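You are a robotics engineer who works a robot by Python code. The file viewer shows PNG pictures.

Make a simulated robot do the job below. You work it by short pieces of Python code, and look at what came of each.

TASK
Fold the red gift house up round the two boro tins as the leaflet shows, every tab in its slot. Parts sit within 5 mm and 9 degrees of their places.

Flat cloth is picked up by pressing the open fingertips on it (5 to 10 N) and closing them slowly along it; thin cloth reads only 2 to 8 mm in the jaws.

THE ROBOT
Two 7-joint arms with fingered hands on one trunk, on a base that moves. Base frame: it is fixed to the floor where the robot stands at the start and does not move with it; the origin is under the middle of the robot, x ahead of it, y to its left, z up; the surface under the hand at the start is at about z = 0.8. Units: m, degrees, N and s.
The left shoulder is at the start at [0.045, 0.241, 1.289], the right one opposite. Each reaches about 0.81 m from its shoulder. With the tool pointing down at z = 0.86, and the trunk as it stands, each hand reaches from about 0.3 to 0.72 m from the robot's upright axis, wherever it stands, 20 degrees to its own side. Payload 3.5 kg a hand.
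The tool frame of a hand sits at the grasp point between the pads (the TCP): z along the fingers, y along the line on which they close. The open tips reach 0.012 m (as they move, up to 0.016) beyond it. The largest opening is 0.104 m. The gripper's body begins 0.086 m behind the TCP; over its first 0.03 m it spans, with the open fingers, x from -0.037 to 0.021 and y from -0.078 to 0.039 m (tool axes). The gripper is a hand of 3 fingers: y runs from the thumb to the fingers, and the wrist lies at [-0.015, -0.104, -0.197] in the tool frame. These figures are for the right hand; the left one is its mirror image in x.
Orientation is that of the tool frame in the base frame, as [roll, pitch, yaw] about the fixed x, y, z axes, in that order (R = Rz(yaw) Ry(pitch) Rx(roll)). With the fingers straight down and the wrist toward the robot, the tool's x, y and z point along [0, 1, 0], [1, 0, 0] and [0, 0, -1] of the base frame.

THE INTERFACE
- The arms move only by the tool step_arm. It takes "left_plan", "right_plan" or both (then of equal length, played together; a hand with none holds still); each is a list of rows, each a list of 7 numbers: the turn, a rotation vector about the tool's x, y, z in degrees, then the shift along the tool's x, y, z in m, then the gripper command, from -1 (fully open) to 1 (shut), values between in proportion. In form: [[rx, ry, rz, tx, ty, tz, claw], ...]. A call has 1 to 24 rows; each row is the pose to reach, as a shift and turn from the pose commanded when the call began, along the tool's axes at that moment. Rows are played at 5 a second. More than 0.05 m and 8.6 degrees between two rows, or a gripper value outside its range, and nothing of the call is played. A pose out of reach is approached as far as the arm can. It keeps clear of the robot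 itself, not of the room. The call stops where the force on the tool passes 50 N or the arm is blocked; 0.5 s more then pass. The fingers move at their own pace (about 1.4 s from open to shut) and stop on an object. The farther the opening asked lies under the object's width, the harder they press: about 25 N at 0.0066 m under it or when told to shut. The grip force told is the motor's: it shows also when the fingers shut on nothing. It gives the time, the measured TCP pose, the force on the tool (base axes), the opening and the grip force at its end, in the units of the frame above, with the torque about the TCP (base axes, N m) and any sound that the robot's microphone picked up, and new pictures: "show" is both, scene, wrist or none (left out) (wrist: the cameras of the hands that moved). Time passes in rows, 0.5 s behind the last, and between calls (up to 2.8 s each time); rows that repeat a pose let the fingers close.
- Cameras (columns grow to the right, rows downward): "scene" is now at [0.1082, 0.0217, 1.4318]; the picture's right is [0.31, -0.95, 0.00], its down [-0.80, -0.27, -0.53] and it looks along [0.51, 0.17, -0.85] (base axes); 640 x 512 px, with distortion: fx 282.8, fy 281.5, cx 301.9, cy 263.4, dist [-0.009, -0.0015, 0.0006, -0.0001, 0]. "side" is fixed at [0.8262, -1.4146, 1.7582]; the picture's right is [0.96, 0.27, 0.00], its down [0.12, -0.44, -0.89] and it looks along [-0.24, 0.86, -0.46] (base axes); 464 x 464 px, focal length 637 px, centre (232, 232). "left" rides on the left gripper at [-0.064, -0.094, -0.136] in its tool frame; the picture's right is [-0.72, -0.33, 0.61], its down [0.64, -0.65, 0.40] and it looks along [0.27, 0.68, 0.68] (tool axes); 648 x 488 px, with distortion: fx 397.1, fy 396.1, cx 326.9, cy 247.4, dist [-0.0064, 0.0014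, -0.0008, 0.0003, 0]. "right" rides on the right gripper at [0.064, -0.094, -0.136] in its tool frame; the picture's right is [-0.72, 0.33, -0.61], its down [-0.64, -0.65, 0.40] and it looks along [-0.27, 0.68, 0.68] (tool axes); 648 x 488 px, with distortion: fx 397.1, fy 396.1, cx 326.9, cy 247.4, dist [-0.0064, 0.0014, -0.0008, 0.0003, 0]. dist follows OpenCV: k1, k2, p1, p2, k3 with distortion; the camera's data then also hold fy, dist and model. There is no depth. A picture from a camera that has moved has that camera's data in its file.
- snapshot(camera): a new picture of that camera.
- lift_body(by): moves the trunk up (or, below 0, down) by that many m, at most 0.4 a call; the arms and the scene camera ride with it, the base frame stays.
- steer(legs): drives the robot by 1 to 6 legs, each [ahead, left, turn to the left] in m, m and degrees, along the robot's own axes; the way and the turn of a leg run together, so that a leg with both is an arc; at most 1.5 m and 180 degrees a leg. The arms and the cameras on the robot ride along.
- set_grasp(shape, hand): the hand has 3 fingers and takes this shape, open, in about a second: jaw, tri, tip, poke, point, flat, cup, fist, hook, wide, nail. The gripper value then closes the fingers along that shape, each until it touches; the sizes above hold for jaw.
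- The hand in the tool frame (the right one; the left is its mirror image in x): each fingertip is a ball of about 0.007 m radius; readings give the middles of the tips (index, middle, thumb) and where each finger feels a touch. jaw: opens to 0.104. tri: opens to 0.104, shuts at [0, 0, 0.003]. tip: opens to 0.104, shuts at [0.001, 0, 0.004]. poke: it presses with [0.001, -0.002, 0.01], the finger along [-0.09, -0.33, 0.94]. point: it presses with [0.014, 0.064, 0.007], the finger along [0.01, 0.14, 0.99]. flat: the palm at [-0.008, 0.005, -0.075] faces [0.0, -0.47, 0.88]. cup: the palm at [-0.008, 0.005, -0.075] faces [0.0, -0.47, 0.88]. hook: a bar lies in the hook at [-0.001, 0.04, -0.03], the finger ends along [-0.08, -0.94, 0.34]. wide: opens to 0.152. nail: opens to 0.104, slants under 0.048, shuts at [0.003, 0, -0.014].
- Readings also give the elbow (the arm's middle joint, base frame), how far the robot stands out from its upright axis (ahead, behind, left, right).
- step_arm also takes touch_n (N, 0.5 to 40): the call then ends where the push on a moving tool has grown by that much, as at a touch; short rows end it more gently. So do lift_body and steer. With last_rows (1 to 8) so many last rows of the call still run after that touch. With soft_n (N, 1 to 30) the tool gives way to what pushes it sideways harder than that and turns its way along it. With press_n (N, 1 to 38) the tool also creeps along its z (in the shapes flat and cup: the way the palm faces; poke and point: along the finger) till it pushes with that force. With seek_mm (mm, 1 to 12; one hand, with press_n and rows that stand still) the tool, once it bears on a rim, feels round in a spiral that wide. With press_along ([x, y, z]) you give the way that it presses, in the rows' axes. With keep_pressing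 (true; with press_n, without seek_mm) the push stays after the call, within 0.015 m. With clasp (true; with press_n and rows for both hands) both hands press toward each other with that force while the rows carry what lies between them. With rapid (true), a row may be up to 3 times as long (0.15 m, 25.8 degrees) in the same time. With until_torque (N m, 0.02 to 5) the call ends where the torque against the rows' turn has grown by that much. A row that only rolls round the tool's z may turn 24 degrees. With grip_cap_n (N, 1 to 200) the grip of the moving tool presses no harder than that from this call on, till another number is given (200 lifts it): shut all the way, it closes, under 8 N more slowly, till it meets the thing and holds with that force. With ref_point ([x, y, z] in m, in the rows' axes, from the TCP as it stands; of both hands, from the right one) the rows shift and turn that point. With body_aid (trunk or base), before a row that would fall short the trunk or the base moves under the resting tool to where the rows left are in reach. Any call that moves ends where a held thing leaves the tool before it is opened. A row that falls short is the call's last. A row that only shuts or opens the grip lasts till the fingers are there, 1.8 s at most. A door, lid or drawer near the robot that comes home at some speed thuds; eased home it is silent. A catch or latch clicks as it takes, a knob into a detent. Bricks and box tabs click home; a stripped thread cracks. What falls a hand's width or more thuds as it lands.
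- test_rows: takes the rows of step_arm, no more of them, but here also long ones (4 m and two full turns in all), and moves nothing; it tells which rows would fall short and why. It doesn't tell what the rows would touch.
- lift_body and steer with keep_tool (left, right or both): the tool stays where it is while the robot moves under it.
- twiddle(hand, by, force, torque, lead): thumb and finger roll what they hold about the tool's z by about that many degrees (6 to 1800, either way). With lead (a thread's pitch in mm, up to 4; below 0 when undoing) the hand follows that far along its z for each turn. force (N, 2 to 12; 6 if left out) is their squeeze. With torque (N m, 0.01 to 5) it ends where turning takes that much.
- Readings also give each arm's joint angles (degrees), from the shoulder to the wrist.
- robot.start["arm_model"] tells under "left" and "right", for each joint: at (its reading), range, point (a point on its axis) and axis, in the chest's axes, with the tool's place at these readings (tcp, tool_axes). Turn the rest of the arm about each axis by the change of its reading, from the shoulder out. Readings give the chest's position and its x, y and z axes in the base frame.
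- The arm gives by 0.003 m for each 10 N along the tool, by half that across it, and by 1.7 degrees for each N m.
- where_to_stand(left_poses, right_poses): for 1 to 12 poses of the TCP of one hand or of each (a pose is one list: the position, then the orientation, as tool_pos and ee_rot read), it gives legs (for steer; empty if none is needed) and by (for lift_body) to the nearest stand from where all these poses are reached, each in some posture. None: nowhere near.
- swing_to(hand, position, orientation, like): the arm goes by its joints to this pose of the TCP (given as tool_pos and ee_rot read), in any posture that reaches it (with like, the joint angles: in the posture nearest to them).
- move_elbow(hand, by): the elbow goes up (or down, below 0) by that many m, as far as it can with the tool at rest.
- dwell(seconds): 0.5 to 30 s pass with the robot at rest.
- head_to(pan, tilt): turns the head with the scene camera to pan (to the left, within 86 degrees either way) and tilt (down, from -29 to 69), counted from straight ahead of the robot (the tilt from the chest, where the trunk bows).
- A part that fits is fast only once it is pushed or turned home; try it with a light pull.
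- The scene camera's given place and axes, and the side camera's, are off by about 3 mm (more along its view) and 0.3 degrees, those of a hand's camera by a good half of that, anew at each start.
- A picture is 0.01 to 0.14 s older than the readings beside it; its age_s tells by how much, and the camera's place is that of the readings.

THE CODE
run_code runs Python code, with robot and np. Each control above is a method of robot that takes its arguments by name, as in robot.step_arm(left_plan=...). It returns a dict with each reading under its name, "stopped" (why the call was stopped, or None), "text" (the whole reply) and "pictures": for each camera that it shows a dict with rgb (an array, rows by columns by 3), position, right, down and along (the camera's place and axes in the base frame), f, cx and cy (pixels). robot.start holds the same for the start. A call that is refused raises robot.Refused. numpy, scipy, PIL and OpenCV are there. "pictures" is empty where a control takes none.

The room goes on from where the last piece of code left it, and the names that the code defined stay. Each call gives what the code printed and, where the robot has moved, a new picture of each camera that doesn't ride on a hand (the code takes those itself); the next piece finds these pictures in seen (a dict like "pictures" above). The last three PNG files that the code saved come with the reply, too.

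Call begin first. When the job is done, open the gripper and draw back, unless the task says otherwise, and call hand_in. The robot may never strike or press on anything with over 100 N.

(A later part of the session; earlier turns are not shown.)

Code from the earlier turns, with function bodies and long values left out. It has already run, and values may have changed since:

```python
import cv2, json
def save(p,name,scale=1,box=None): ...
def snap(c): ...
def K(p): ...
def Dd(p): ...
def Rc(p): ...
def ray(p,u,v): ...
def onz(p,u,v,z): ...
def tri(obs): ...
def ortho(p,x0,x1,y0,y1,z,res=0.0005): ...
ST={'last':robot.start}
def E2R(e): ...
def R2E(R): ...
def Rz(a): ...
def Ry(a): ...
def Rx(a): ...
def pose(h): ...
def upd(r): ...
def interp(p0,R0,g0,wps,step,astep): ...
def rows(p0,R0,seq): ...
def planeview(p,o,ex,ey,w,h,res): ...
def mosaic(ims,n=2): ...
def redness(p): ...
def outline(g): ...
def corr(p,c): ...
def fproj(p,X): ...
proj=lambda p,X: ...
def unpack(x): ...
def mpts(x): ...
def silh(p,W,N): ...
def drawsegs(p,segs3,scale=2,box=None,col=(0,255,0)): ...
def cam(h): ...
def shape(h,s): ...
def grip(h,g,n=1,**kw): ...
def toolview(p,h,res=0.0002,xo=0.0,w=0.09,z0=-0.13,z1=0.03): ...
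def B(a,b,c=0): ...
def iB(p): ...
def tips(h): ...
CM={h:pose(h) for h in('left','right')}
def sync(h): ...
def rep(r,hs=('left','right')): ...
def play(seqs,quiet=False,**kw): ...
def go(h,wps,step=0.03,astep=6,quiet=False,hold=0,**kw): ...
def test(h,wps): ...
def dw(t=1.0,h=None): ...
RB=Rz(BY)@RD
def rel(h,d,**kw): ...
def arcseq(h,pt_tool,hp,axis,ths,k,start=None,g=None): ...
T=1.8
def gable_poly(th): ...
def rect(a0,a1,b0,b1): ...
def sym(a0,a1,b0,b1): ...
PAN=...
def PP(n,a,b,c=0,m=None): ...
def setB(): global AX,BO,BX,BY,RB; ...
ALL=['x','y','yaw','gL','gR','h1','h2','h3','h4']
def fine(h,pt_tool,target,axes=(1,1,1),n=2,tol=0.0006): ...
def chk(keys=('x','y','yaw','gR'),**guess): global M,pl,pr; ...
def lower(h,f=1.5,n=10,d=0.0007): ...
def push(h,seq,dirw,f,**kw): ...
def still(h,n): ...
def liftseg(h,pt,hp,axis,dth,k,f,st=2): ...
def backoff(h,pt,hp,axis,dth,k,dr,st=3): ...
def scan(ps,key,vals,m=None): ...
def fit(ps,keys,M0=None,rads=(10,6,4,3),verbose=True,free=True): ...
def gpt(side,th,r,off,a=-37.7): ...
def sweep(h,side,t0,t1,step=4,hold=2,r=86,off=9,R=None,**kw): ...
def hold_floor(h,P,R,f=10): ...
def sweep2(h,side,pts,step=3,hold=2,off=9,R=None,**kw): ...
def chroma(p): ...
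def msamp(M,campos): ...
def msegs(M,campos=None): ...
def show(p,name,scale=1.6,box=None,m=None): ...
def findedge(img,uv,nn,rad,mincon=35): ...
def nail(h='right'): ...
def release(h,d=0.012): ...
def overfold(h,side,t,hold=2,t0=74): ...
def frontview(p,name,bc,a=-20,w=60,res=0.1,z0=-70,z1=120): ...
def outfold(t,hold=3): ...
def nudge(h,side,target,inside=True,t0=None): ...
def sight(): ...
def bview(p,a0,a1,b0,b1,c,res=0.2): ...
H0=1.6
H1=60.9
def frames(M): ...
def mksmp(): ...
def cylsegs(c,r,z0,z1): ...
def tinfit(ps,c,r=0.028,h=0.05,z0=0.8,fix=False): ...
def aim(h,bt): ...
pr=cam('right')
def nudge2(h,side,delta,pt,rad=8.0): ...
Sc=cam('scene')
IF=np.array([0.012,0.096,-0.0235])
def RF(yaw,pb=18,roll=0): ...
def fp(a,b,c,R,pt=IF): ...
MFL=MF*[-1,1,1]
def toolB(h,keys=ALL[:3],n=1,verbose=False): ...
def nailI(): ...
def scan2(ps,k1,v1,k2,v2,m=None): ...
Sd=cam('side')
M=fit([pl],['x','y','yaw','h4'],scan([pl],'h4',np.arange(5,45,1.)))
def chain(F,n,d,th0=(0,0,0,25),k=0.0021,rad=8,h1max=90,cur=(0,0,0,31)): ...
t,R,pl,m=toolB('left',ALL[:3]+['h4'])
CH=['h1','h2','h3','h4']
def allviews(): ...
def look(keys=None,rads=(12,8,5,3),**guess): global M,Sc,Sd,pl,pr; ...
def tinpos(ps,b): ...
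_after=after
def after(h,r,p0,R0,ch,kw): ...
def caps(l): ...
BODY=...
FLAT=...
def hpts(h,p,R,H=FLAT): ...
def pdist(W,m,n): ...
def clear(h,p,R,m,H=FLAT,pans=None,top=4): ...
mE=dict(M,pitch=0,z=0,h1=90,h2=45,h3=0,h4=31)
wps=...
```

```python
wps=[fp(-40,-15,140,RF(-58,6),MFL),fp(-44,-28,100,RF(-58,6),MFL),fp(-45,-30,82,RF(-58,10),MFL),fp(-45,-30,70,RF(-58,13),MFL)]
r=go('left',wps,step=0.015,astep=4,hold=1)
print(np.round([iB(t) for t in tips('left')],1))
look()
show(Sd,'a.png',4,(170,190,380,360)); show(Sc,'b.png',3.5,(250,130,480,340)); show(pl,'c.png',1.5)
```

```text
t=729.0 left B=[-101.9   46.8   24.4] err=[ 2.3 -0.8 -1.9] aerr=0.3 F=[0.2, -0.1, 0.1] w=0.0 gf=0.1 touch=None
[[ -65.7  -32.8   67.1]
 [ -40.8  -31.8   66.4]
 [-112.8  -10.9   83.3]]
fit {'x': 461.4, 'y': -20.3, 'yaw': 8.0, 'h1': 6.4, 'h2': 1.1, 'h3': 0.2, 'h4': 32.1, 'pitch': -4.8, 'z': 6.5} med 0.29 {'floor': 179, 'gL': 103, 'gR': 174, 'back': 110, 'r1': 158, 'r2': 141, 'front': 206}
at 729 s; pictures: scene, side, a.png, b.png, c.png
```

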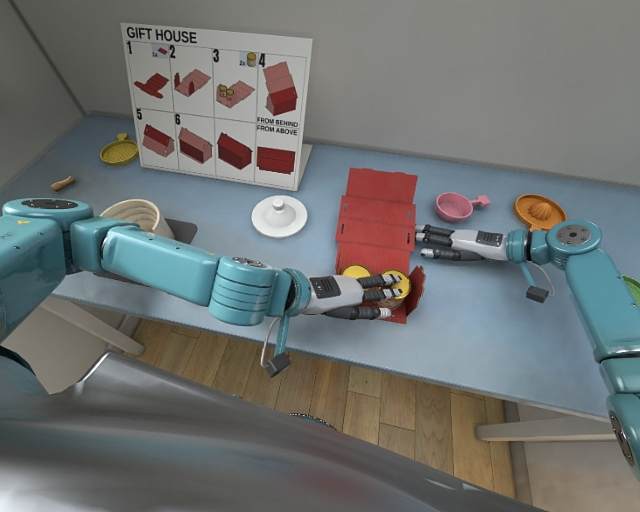

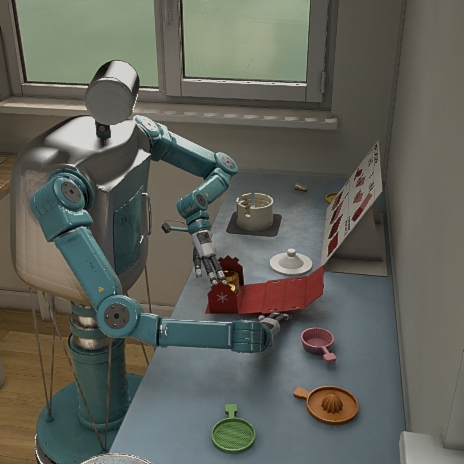

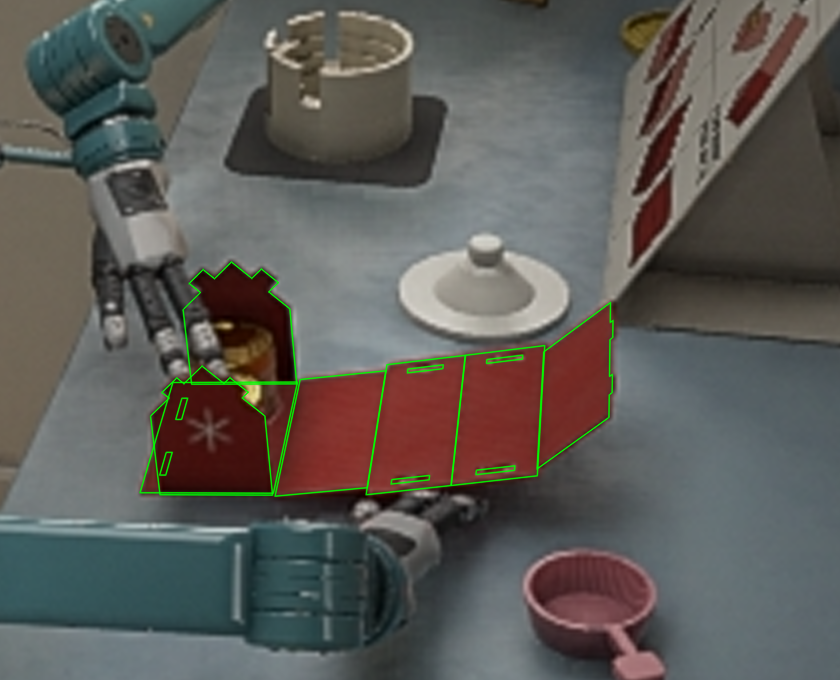

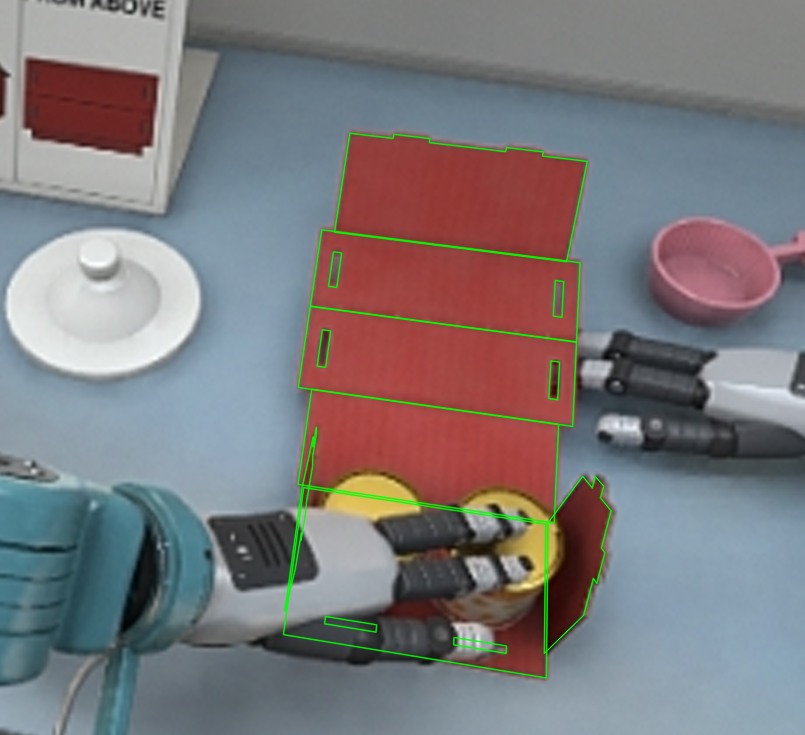

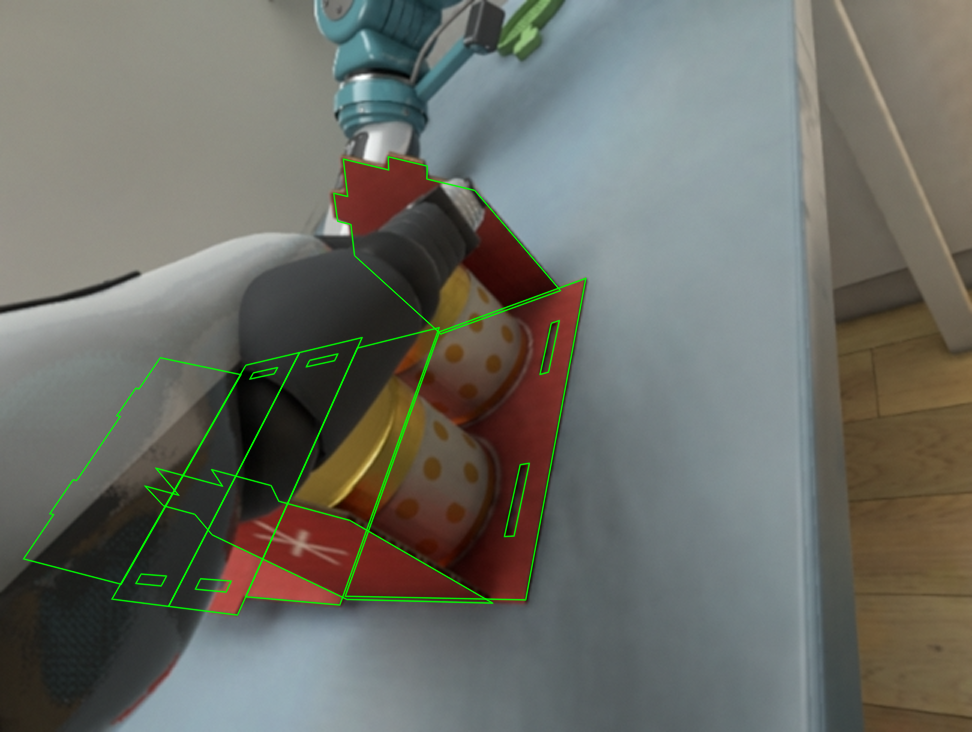

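```python
r=rel('left',[0,0,-0.012],step=0.002,touch_n=2.5)
print(np.round([iB(t) for t in tips('left')],1))
r=push('left',still('left',10),[0,0,-1],9,keep_pressing=True)
print(np.round([iB(t) for t in tips('left')],1))
look(pitch=0,z=0,h1=12)
show(Sd,'a.png',4,(170,190,380,360)); show(Sc,'b.png',3.5,(250,130,480,340)); show(pl,'c.png',1.5)
```

```text
STOP: stopped in row 6 (left hand): the force on the tool changed by as much as was asked; the commanded pose now lies on the row's line, as far along as the tool got
 t=730.9 left B=[-102.    45.5   16.4] err=[ 2.2 -2.1 -0.1] aerr=0.6 F=[-0.6, -0.3, 1.1] w=0.0 gf=0.1 touch=[None, [0.0109, 0.1051, -0.0142], None]
[[ -65.6  -34.    61.5]
 [ -41.2  -32.3   61.1]
 [-112.9  -11.7   75.8]]
 t=733.4 left B=[-102.3   45.1   10.2] err=[ 1.9 -2.5  2.7] aerr=1.9 F=[0.1, 0.96, 5.67] w=0.0 gf=0.1 touch=[[-0.0119, 0.0952, -0.0201], [0.0115, 0.1053, -0.0166], None]
   > left_still pressing with: 9
[[ -66.3  -35.4   59.4]
 [ -40.9  -32.4   58.3]
 [-114.   -11.3   70.3]]
fit {'x': 461.2, 'y': -21.1, 'yaw': 7.6, 'h1': 9.4, 'h2': 4.3, 'h3': 0.2, 'h4': 32.3, 'pitch': -0.2, 'z': -0.6} med 0.26 {'floor': 193, 'gL': 78, 'gR': 165, 'back': 116, 'r1': 134, 'r2': 130, 'front': 201}
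at 733 s; pictures: scene, side, a.png, b.png, c.png
```

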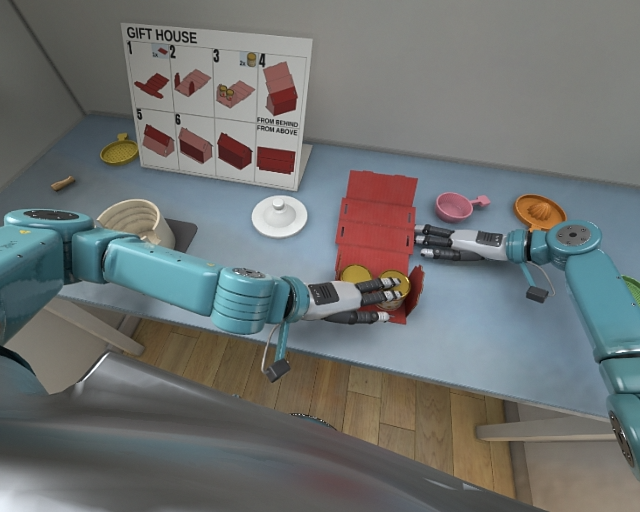

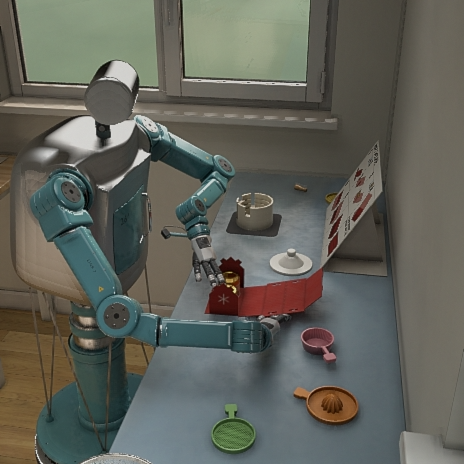

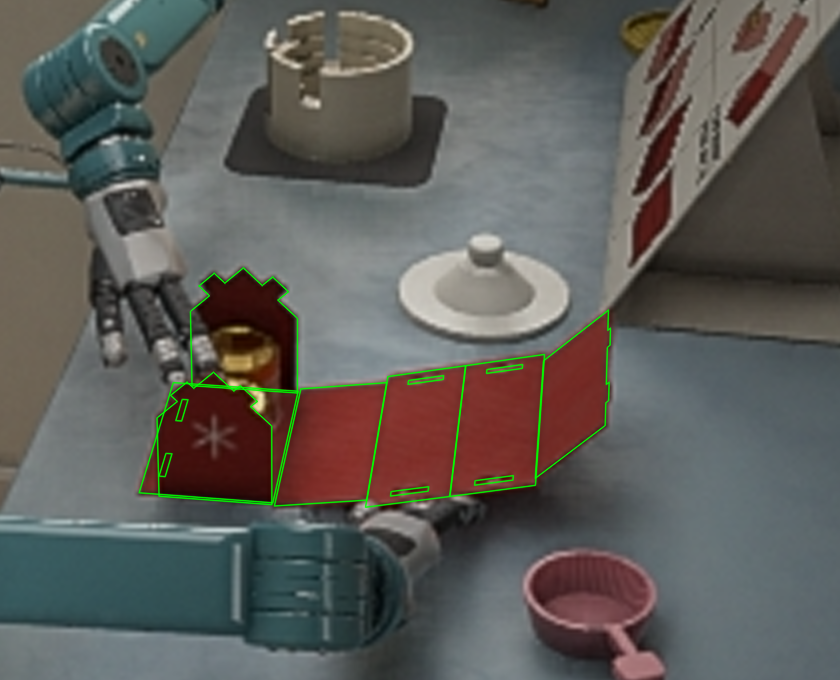

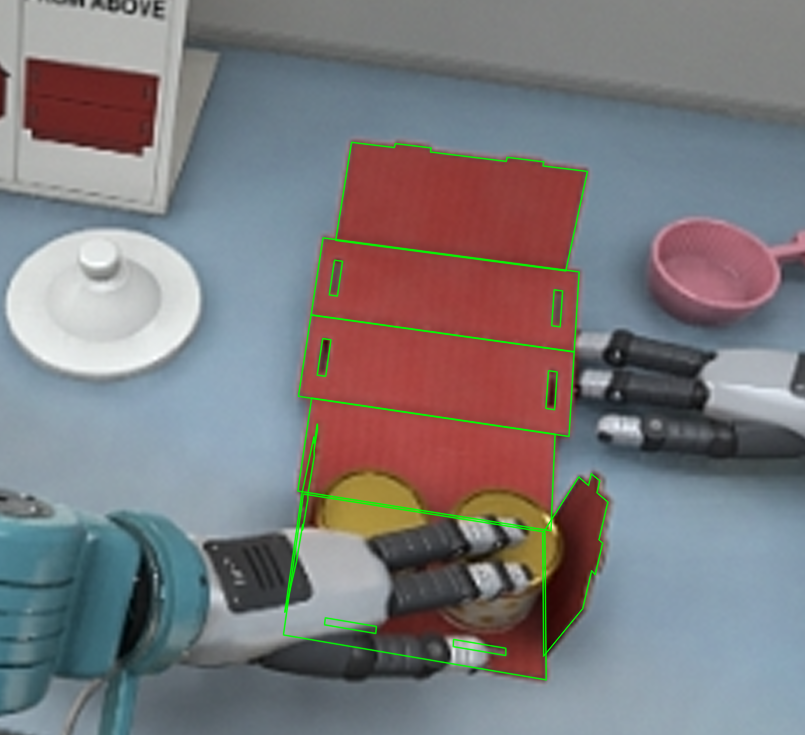

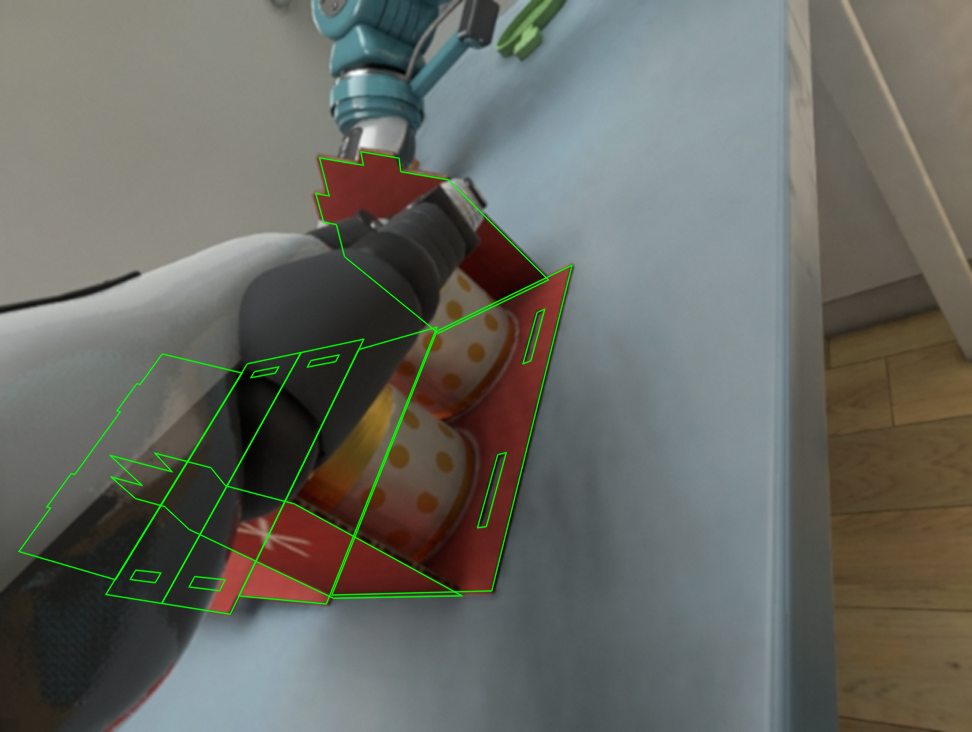

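```python
M['pitch']=0;M['z']=0;setB()
print(clear('left',*pose('left'),M)); print(clear('left',*pose('left'),mE,pans=['r1','r2','front','back']))
print(np.round([iB(t) for t in tips('right')],1), np.round(iB(CM['right'][0]+CM['right'][1]@IF),1))
for F in [0.5,0.6,0.8,1,1.1,1.2,1.3,1.4,1.5,1.6,1.7,1.8,2,2.2,2.5]:
    a,c,pts=chain(F,1,46); print(F,np.round(a,1),np.round(c,1))
```

```text
[(16.3, 'palm', 'gL', (-87, 98)), (23.6, 'middle', 'gL', (-85, 94)), (24.6, 'index', 'gR', (-64, -57)), (27.8, 'middle', 'gR', (-40, -56))]
[(24.0, 'palm', 'front', (50, 82)), (24.7, 'middle', 'r1', (38, -20)), (24.7, 'palm', 'r2', (30, 47)), (25.3, 'middle', 'r2', (-3, -2))]
[[107.8 -68.1   9.5]
 [131.4 -66.8   7.5]
 [ 65.6 -99.1  22. ]] [106.6 -68.4  11.7]
0.5 [10.4  0.1  0.  31. ] [108.4  11. ]
0.6 [15.8  2.5  0.  31. ] [106.7  22.9]
0.8 [26.8  7.6  0.  31. ] [99.  46.4]
1 [37.9 13.   0.  31. ] [85.6 67.8]
1.1 [43.4 15.8  0.  31. ] [77.1 77.2]
1.2 [48.8 18.7  0.  31. ] [67.6 85.3]
1.3 [54.1 21.5  0.  31. ] [57.4 92.1]
1.4 [59.2 24.4  0.  31. ] [46.8 97.4]
1.5 [64.1 27.3  0.  31. ] [ 36.1 101.4]
1.6 [68.7 30.1  0.  31. ] [ 25.6 104. ]
1.7 [73.  32.9  0.  31. ] [ 15.4 105.4]
1.8 [77.1 35.6  0.  31. ] [  5.7 105.7]
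2 [84.3 40.9  0.  31. ] [-11.6 103.8]
2.2 [90. 46.  0. 31.] [-25.2  99.7]
2.5 [90.  52.9  0.  31. ] [-29.7  96.2]
at 733 s; pictures: none, as the robot has not moved
```

```python
def mm(a): return dict(M,h1=a[0],h2=a[1],h3=a[2],h4=a[3])
path=[]
for F,b,yaw in [(0.6,-66,72),(0.8,-64,72),(1.0,-60,78),(1.2,-56,84),(1.4,-52,88),(1.6,-50,92),(1.8,-49,95),(2.0,-48,95),(2.2,-48,95)]:
    a,c,pts=chain(F,1,45); w=fp(c[0],b,c[1],RF(yaw)); path.append(w)
    print(F,np.round(a),np.round(c),clear('right',*w,mm(a),top=5))
test('right',path)
```

```text
0.6 [15.  2.  0. 31.] [106.  22.] [(-8.0, 'index', 'r1', (45, -78)), (-2.1, 'middle', 'r2', (11, -82)), (2.1, 'index', 'r2', (-10, -78)), (3.7, 'middle', 'r1', (65, -85)), (13.8, 'thumb', 'r1', (10, -99))]
0.8 [26.  7.  0. 31.] [99. 45.] [(-7.7, 'index', 'r1', (47, -76)), (-0.5, 'index', 'r2', (-8, -78)), (2.0, 'middle', 'r2', (10, -86)), (6.3, 'middle', 'r1', (66, -86)), (18.4, 'thumb', 'r1', (17, -97))]
1.0 [37. 12.  0. 31.] [86. 66.] [(-8.4, 'index', 'r1', (52, -77)), (-5.7, 'index', 'r2', (-3, -80)), (6.2, 'middle', 'r2', (12, -86)), (10.4, 'middle', 'r1', (67, -83)), (21.4, 'thumb', 'r1', (30, -97))]
1.2 [48. 18.  0. 31.] [69. 83.] [(-5.9, 'index', 'r2', (2, -79)), (-5.4, 'index', 'r1', (57, -79)), (12.7, 'middle', 'r2', (12, -83)), (15.8, 'middle', 'r1', (67, -83)), (20.6, 'thumb', 'r1', (42, -96))]
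1.4 [59. 24.  0. 31.] [48. 96.] [(-1.1, 'index', 'r2', (6, -80)), (-0.3, 'index', 'r1', (56, -70)), (16.8, 'thumb', 'r1', (52, -94)), (17.1, 'thumb', 'r2', (-4, -94)), (19.6, 'middle', 'r2', (10, -84))]
1.6 [68. 29.  0. 31.] [ 27. 103.] [(1.5, 'index', 'r1', (45, -49)), (3.3, 'index', 'r2', (-2, -62)), (12.3, 'thumb', 'r2', (4, -94)), (12.6, 'thumb', 'r1', (59, -94)), (23.4, 'middle', 'r1', (41, -38))]
1.8 [77. 35.  0. 31.] [  8. 105.] [(1.4, 'index', 'r1', (45, -48)), (5.4, 'index', 'r2', (-6, -56)), (8.5, 'thumb', 'r2', (8, -95)), (10.3, 'thumb', 'r1', (64, -95)), (21.1, 'middle', 'r1', (36, -36))]
2.0 [84. 40.  0. 31.] [-10. 103.] [(1.3, 'index', 'r1', (44, -47)), (5.6, 'thumb', 'r2', (12, -94)), (6.1, 'index', 'r2', (-10, -50)), (9.8, 'thumb', 'r1', (67, -94)), (17.6, 'index', 'gR', (-8, -108))]
2.2 [90. 45.  0. 31.] [-24. 100.] [(1.2, 'index', 'r1', (44, -47)), (4.7, 'thumb', 'r2', (14, -94)), (6.2, 'index', 'r2', (-11, -47)), (10.6, 'thumb', 'r1', (70, -94)), (11.2, 'index', 'gR', (-22, -106))]
every row is in reach
right fingertips at the last pose, as now bent (base frame): [[0.446, -0.07, 0.897], [0.465, -0.056, 0.896], [0.427, -0.119, 0.91]]
at 733 s; pictures: scene, side
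```

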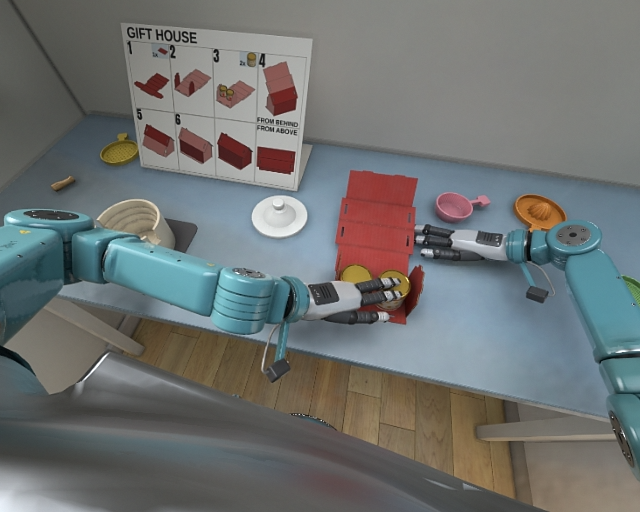

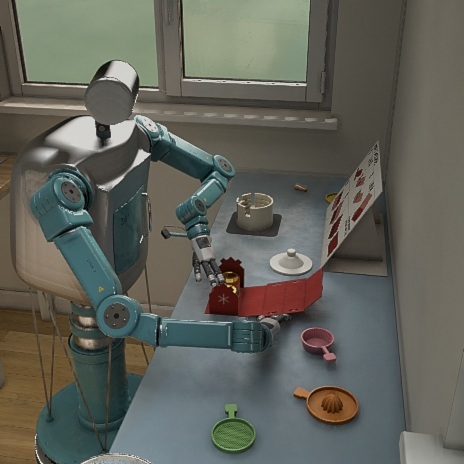

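```python
wps=[fp(104,-66,22,RF(72,20)),fp(97,-63,42,RF(74,25)),fp(85,-59,62,RF(78,27)),fp(68,-56,80,RF(84,27))]
test('right',wps)
r=go('right',wps,step=0.006,astep=3,hold=2)
print(np.round([iB(t) for t in tips('right')],1))
look(h1=48,h2=18)
show(Sd,'a.png',4,(170,170,380,340)); show(Sc,'b.png',3.5,(250,130,480,340)); show(pr,'c.png',1.5)
```

```text
every row is in reach
right fingertips at the last pose, as now bent (base frame): [[0.538, -0.067, 0.877], [0.56, -0.056, 0.878], [0.51, -0.112, 0.883]]
 t=737.0 right B=[  72.5 -129.6   15. ] err=[ 0.3  1.6 -0.4] aerr=0.5 F=[0.6, -0.53, -0.38] w=0.0962 gf=0.1 touch=[[0.0186, 0.0796, -0.0475], None, None]
   > left_still pressing with: 9
[[ 69.3 -54.8  78.7]
 [ 92.9 -46.   80.8]
 [ 36.7 -95.2  83.5]]
fit {'x': 461.4, 'y': -19.8, 'yaw': 7.8, 'h1': 55.3, 'h2': 5.0, 'h3': -0.0, 'h4': 31.8, 'pitch': -0.2, 'z': -0.5} med 0.31 {'floor': 193, 'gL': 102, 'gR': 188, 'back': 108, 'r1': 156, 'r2': 238, 'front': 168}
at 737 s; pictures: scene, side, a.png, b.png, c.png
```

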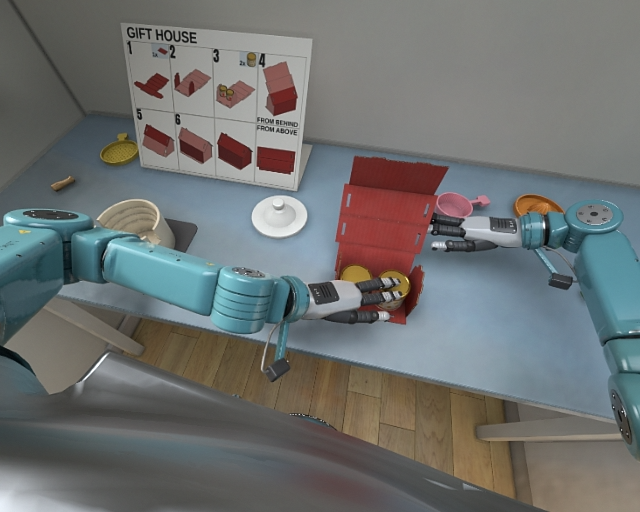

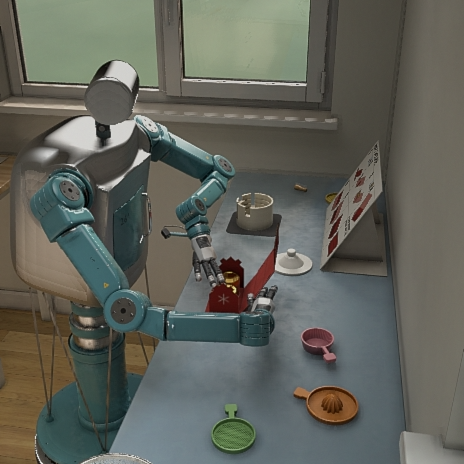

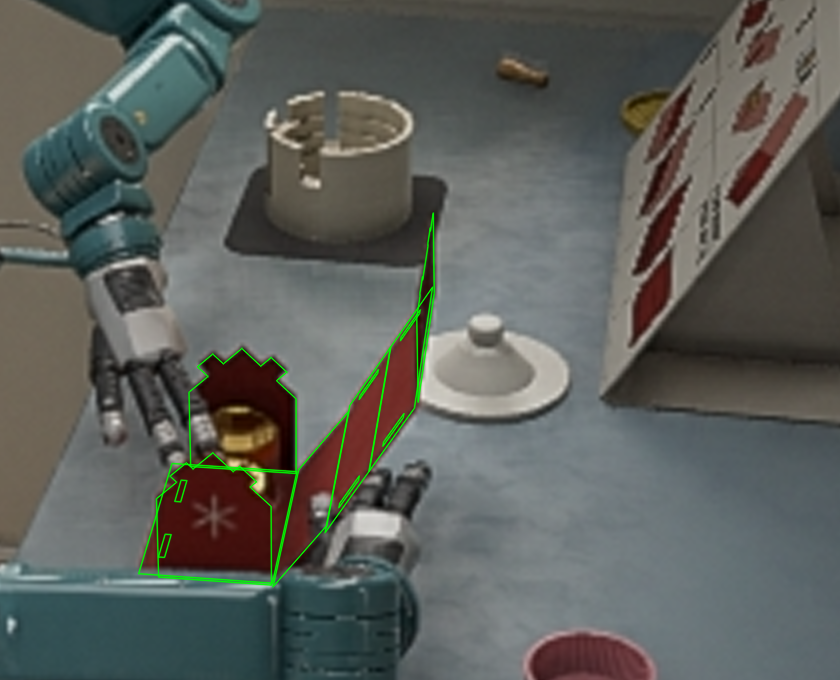

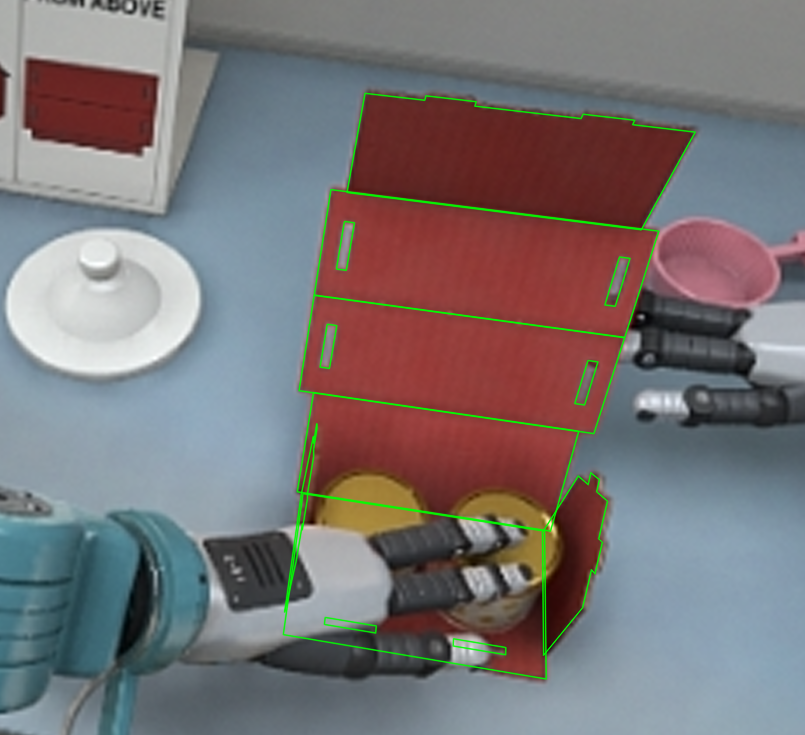

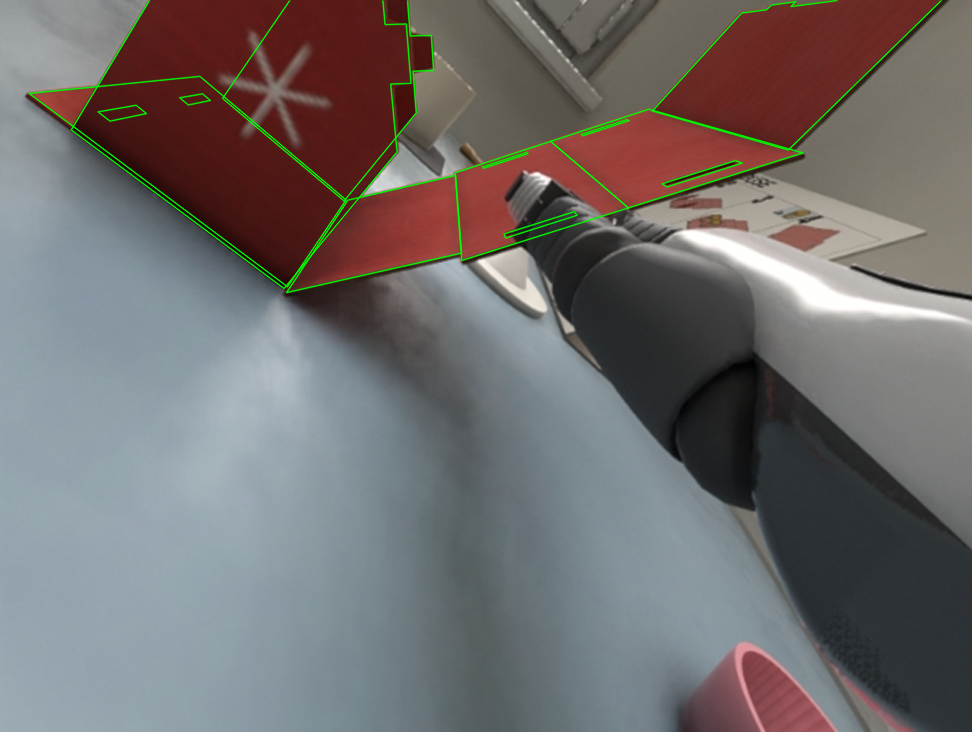

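```python
wps=[fp(48,-53,93,RF(88,25)),fp(28,-51,101,RF(91,22)),fp(8,-50,104,RF(93,20))]
test('right',wps)
r=go('right',wps,step=0.005,astep=3,hold=2)
print(np.round([iB(t) for t in tips('right')],1))
look(h1=85,h2=12)
show(Sd,'a.png',4,(150,170,360,340)); show(Sc,'b.png',3.5,(250,130,480,340)); show(pr,'c.png',1.5)
```

```text
every row is in reach
right fingertips at the last pose, as now bent (base frame): [[0.477, -0.07, 0.904], [0.497, -0.054, 0.904], [0.457, -0.118, 0.912]]
 t=740.7 right B=[  25.8 -131.6   47.8] err=[ 1.1 -0.1 -1. ] aerr=0.3 F=[0.47, -0.21, 0.38] w=0.0 gf=0.1 touch=[[0.0179, 0.0968, -0.0252], None, None]
   > left_still pressing with: 9
[[ 10.2 -48.9 103.5]
 [ 32.  -38.6 103.1]
 [-15.8 -95.4 112. ]]
fit {'x': 460.7, 'y': -20.2, 'yaw': 7.8, 'h1': 88.1, 'h2': 3.7, 'h3': 0.1, 'h4': 32.5, 'pitch': -0.1, 'z': -0.5} med 0.34 {'floor': 176, 'gL': 115, 'gR': 171, 'back': 63, 'r1': 140, 'r2': 201, 'front': 185}
at 741 s; pictures: scene, side, a.png, b.png, c.png
```

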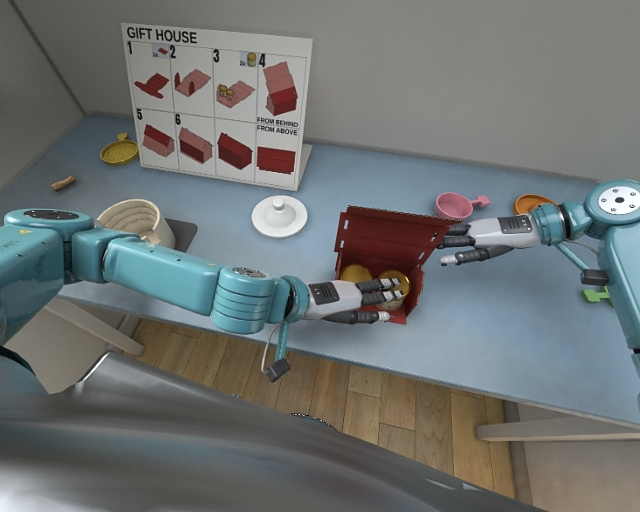

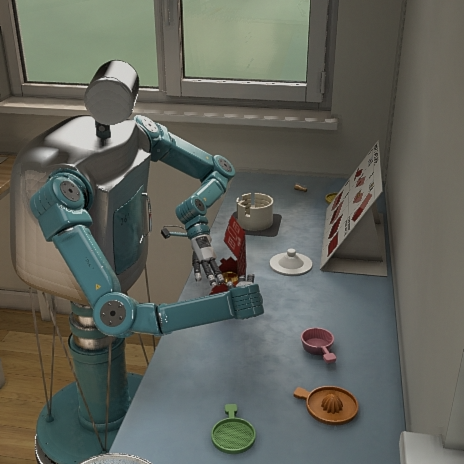

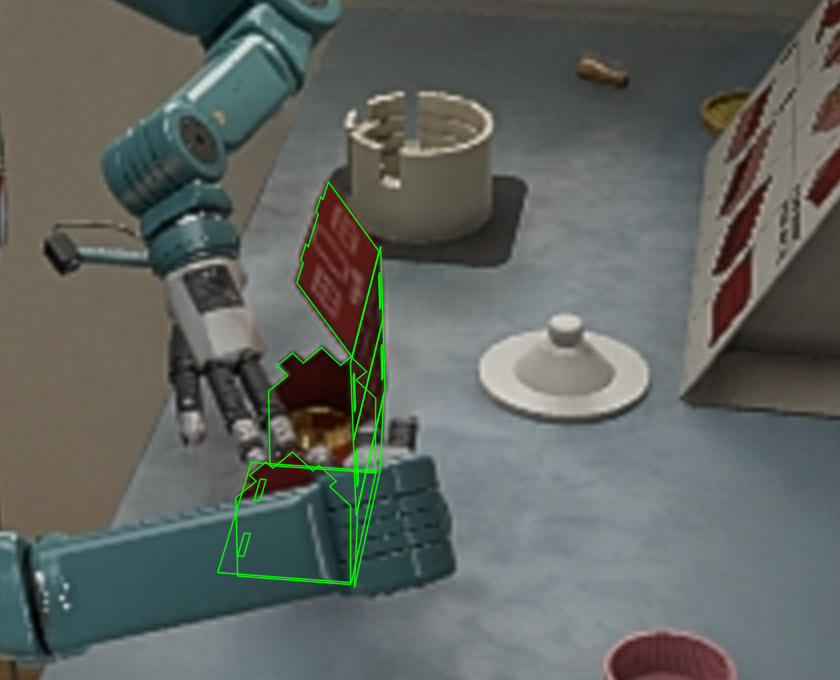

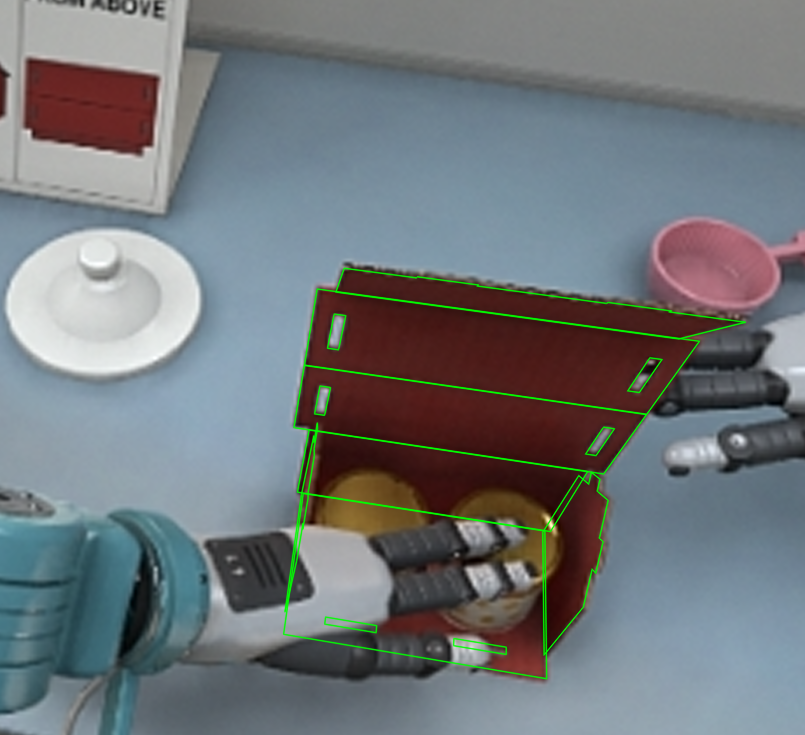

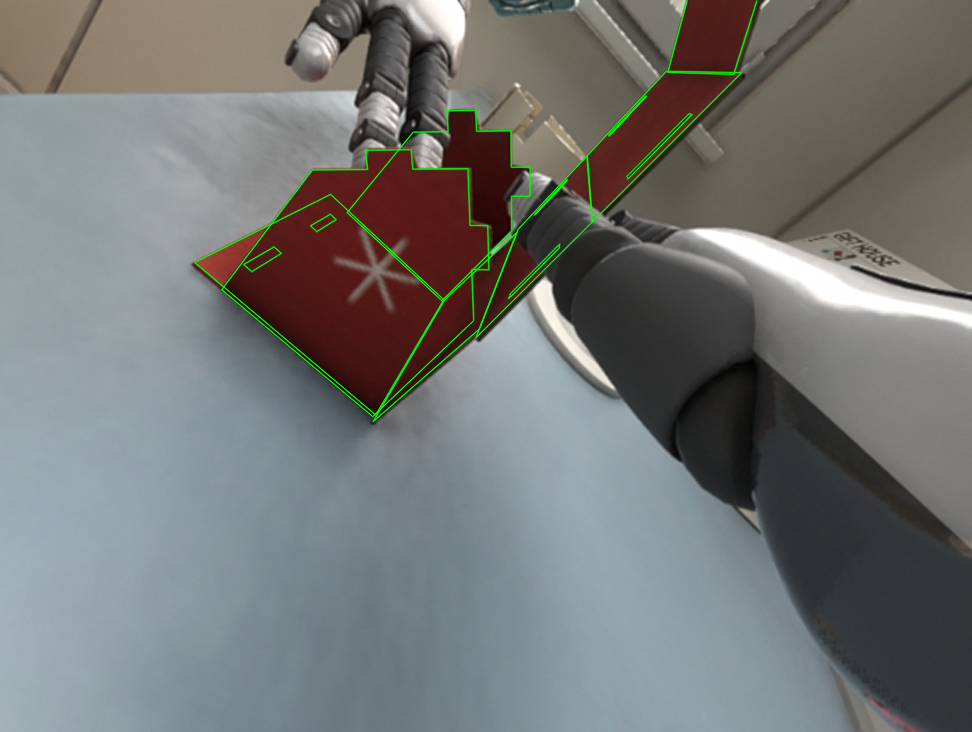

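```python
def r1pt(h2,d=42,off=8.5,h1=90):
    e=np.array([H0+H1*np.cos(np.radians(h1)),0.4+H1*np.sin(np.radians(h1))]);ph=np.radians(h1+h2)
    return e+d*np.array([np.cos(ph),np.sin(ph)])+off*np.array([np.sin(ph),-np.cos(ph)])
setB()
print(np.round([iB(t) for t in tips('right')],1),r1pt(3.7,h1=88.1))
wps=[]
for h2 in (5,10,15,20,24):
    c=r1pt(h2,off=7.5); wps.append(fp(c[0],-49,c[1],RF(94,20))); print(h2,np.round(c,1),clear('right',*wps[-1],dict(M,h1=90,h2=h2)))
r=go('right',wps,step=0.002,astep=3,hold=3)
print(np.round([iB(t) for t in tips('right')],1))
look(keys=ALL[:3]+CH+['pitch','z','gL','gR'],h1=90,h2=22)
show(Sd,'a.png',4,(150,170,360,340)); show(Sc,'b.png',5,(310,190,460,330)); show(pr,'c.png',3,(100,0,500,300))
```

```text
[[ 10.4 -49.9 103.5]
 [ 32.2 -39.7 103.1]
 [-15.7 -96.4 112. ]] [ 10.7957 103.5128]
5 [  5.4 103.8] [(0.2, 'index', 'r1', (42, -48)), (2.9, 'index', 'r2', (-3, -67)), (12.8, 'thumb', 'r1', (54, -95)), (12.8, 'thumb', 'r2', (-2, -95))]
10 [  1.7 104. ] [(0.2, 'index', 'r1', (42, -48)), (3.7, 'index', 'r2', (-4, -64)), (12.0, 'thumb', 'r1', (56, -95)), (12.0, 'thumb', 'r2', (1, -95))]
15 [ -2.  103.8] [(0.2, 'index', 'r1', (42, -48)), (4.5, 'index', 'r2', (-6, -61)), (11.1, 'thumb', 'r2', (2, -95)), (11.2, 'thumb', 'r1', (58, -95))]
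20 [ -5.7 103.3] [(0.2, 'index', 'r1', (42, -48)), (5.3, 'index', 'r2', (-6, -61)), (10.1, 'thumb', 'r2', (4, -95)), (10.6, 'thumb', 'r1', (60, -95))]
24 [ -8.6 102.7] [(0.2, 'index', 'r1', (42, -48)), (5.9, 'index', 'r2', (-7, -61)), (9.3, 'thumb', 'r2', (6, -95)), (10.1, 'thumb', 'r1', (61, -95))]
 t=743.9 right B=[   9.8 -130.2   47.7] err=[ 0.7 -0.  -0.1] aerr=0.5 F=[1.83, 0.08, 1.62] w=0.0 gf=0.0 touch=[[0.0166, 0.0945, -0.021], None, None]
   > left_still pressing with: 9
[[ -6.1 -49.3 101.9]
 [ 14.7 -37.3 103.3]
 [-32.2 -94.8 112.1]]
fit {'x': 460.0, 'y': -20.7, 'yaw': 7.7, 'h1': 91.6, 'h2': 16.2, 'h3': 1.0, 'h4': 33.3, 'pitch': -0.1, 'z': -0.0, 'gL': 90.3, 'gR': 90.6} med 0.37 {'floor': 175, 'gL': 95, 'gR': 159, 'back': 67, 'r1': 181, 'r2': 203, 'front': 184}
at 744 s; pictures: scene, side, a.png, b.png, c.png
```

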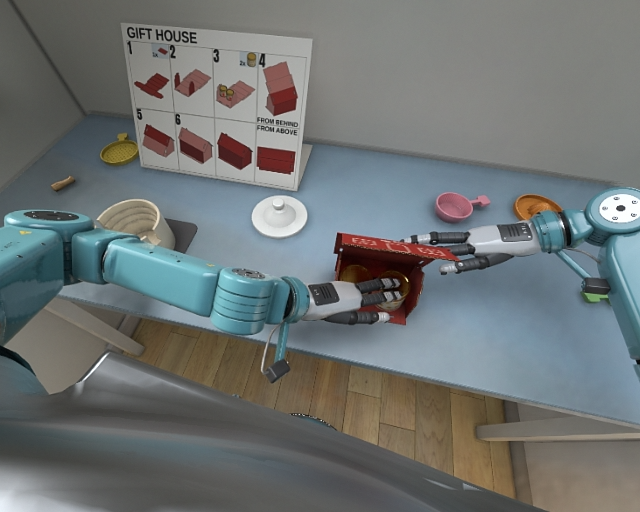

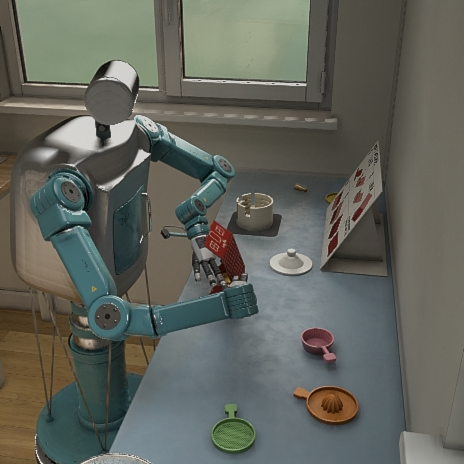

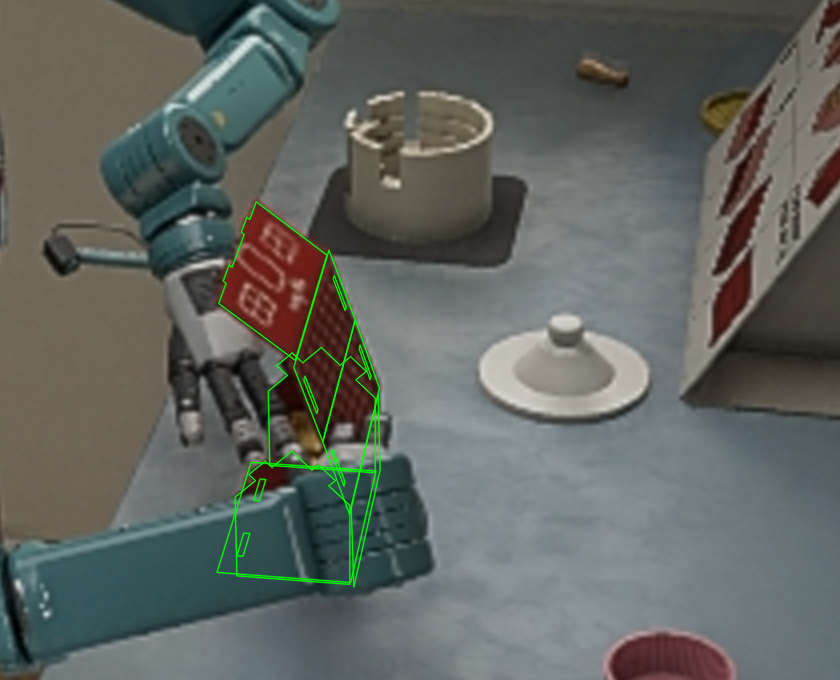

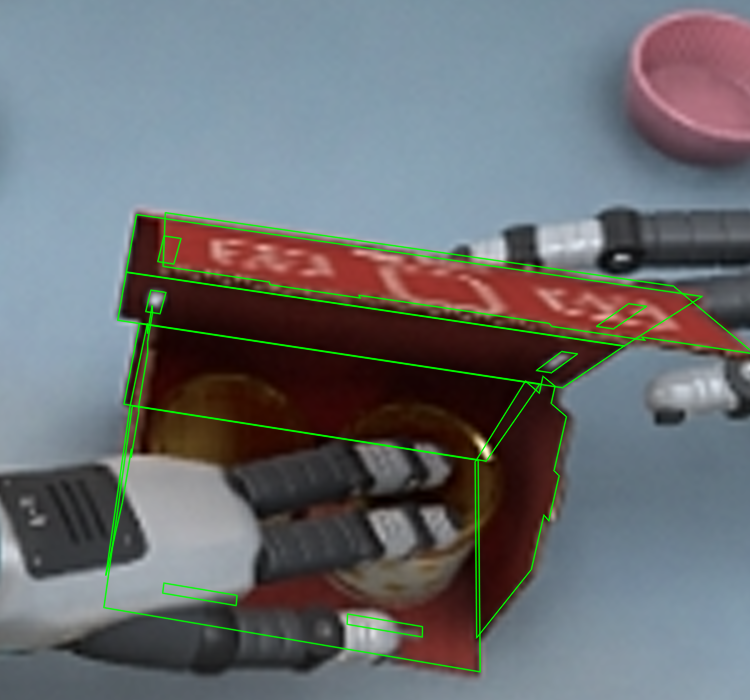

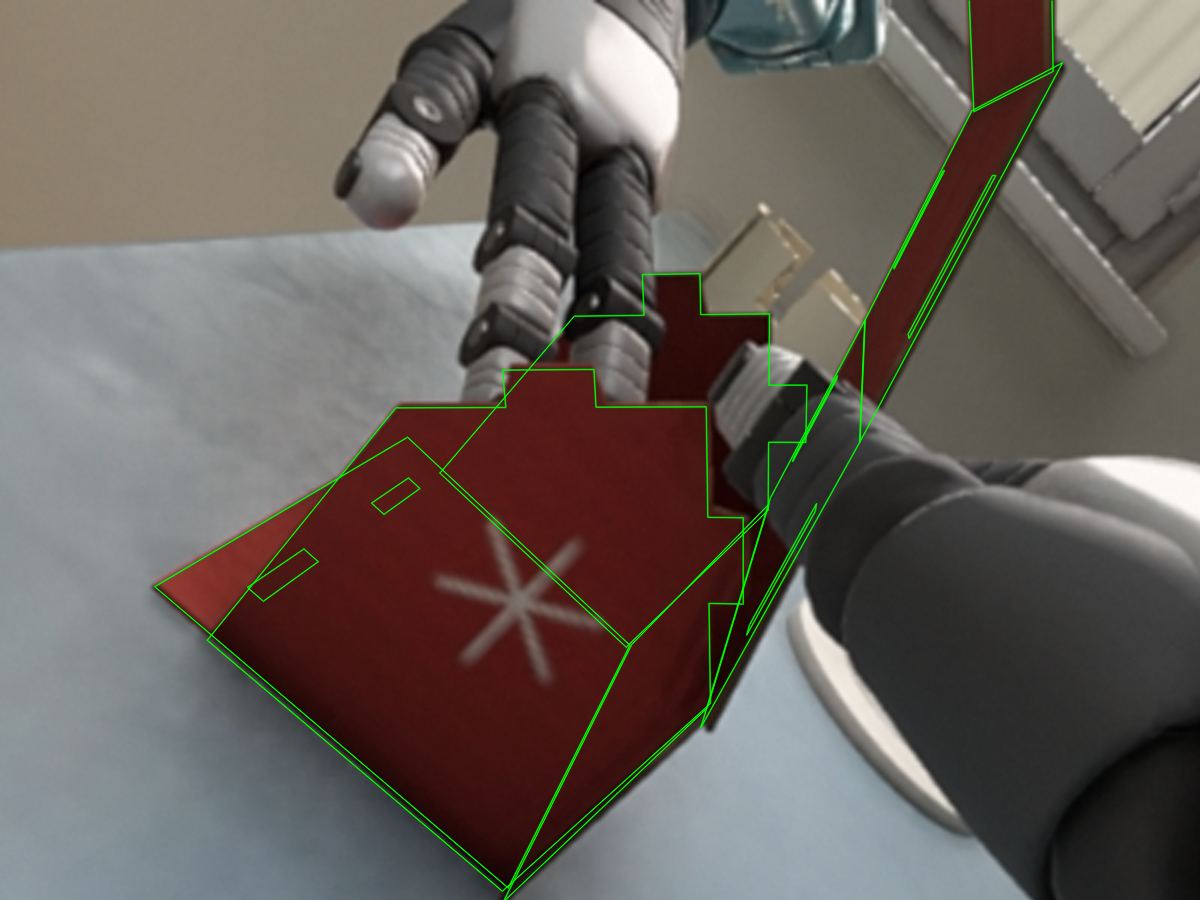

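```python
wps=[]
for h2 in (28,32,36,40):
    c=r1pt(h2,off=7.5); wps.append(fp(c[0],-49,c[1],RF(94,20))); print(h2,np.round(c,1),clear('right',*wps[-1],dict(M,h1=90,h2=h2)))
r=go('right',wps,step=0.0015,astep=3,hold=3,touch_n=3)
print(np.round([iB(t) for t in tips('right')],1))
look(keys=ALL[:3]+CH+['pitch','z','gL','gR'],h1=91,h2=31)
show(Sd,'a.png',4,(150,170,360,340)); show(Sc,'b.png',5,(310,190,460,330)); show(pr,'c.png',3,(100,0,500,300))
```

```text
28 [-11.5 101.9] [(0.8, 'index', 'r1', (41, -48)), (7.3, 'index', 'r2', (-9, -58)), (7.8, 'thumb', 'r2', (6, -94)), (8.8, 'thumb', 'r1', (61, -94))]
32 [-14.3 100.9] [(0.7, 'index', 'r1', (41, -48)), (7.1, 'thumb', 'r2', (7, -94)), (7.8, 'index', 'r2', (-10, -58)), (8.6, 'thumb', 'r1', (62, -94))]
36 [-17.   99.7] [(0.6, 'index', 'r1', (41, -48)), (6.5, 'thumb', 'r2', (8, -94)), (8.1, 'index', 'r2', (-11, -56)), (8.5, 'thumb', 'r1', (63, -94))]
40 [-19.7  98.3] [(0.6, 'index', 'r1', (41, -48)), (5.9, 'thumb', 'r2', (9, -94)), (8.4, 'index', 'r2', (-13, -53)), (8.4, 'thumb', 'r1', (64, -94))]
 t=746.6 right B=[  -0.4 -130.2   43.5] err=[ 1.5 -0.1  0.1] aerr=0.5 F=[1.37, 0.07, 1.48] w=0.0 gf=0.1 touch=[[0.0173, 0.0962, -0.0216], None, None]
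   > left_still pressing with: 9
[[-17.5 -48.5 100.6]
 [  4.5 -37.3  99.1]
 [-42.4 -94.9 107.9]]
fit {'x': 460.4, 'y': -21.1, 'yaw': 7.3, 'h1': 90.0, 'h2': 32.8, 'h3': 1.0, 'h4': 33.1, 'pitch': -0.7, 'z': 0.3, 'gL': 90.3, 'gR': 90.5} med 0.42 {'floor': 218, 'gL': 84, 'gR': 121, 'back': 121, 'r1': 148, 'r2': 213, 'front': 212}
at 747 s; pictures: scene, side, a.png, b.png, c.png
```

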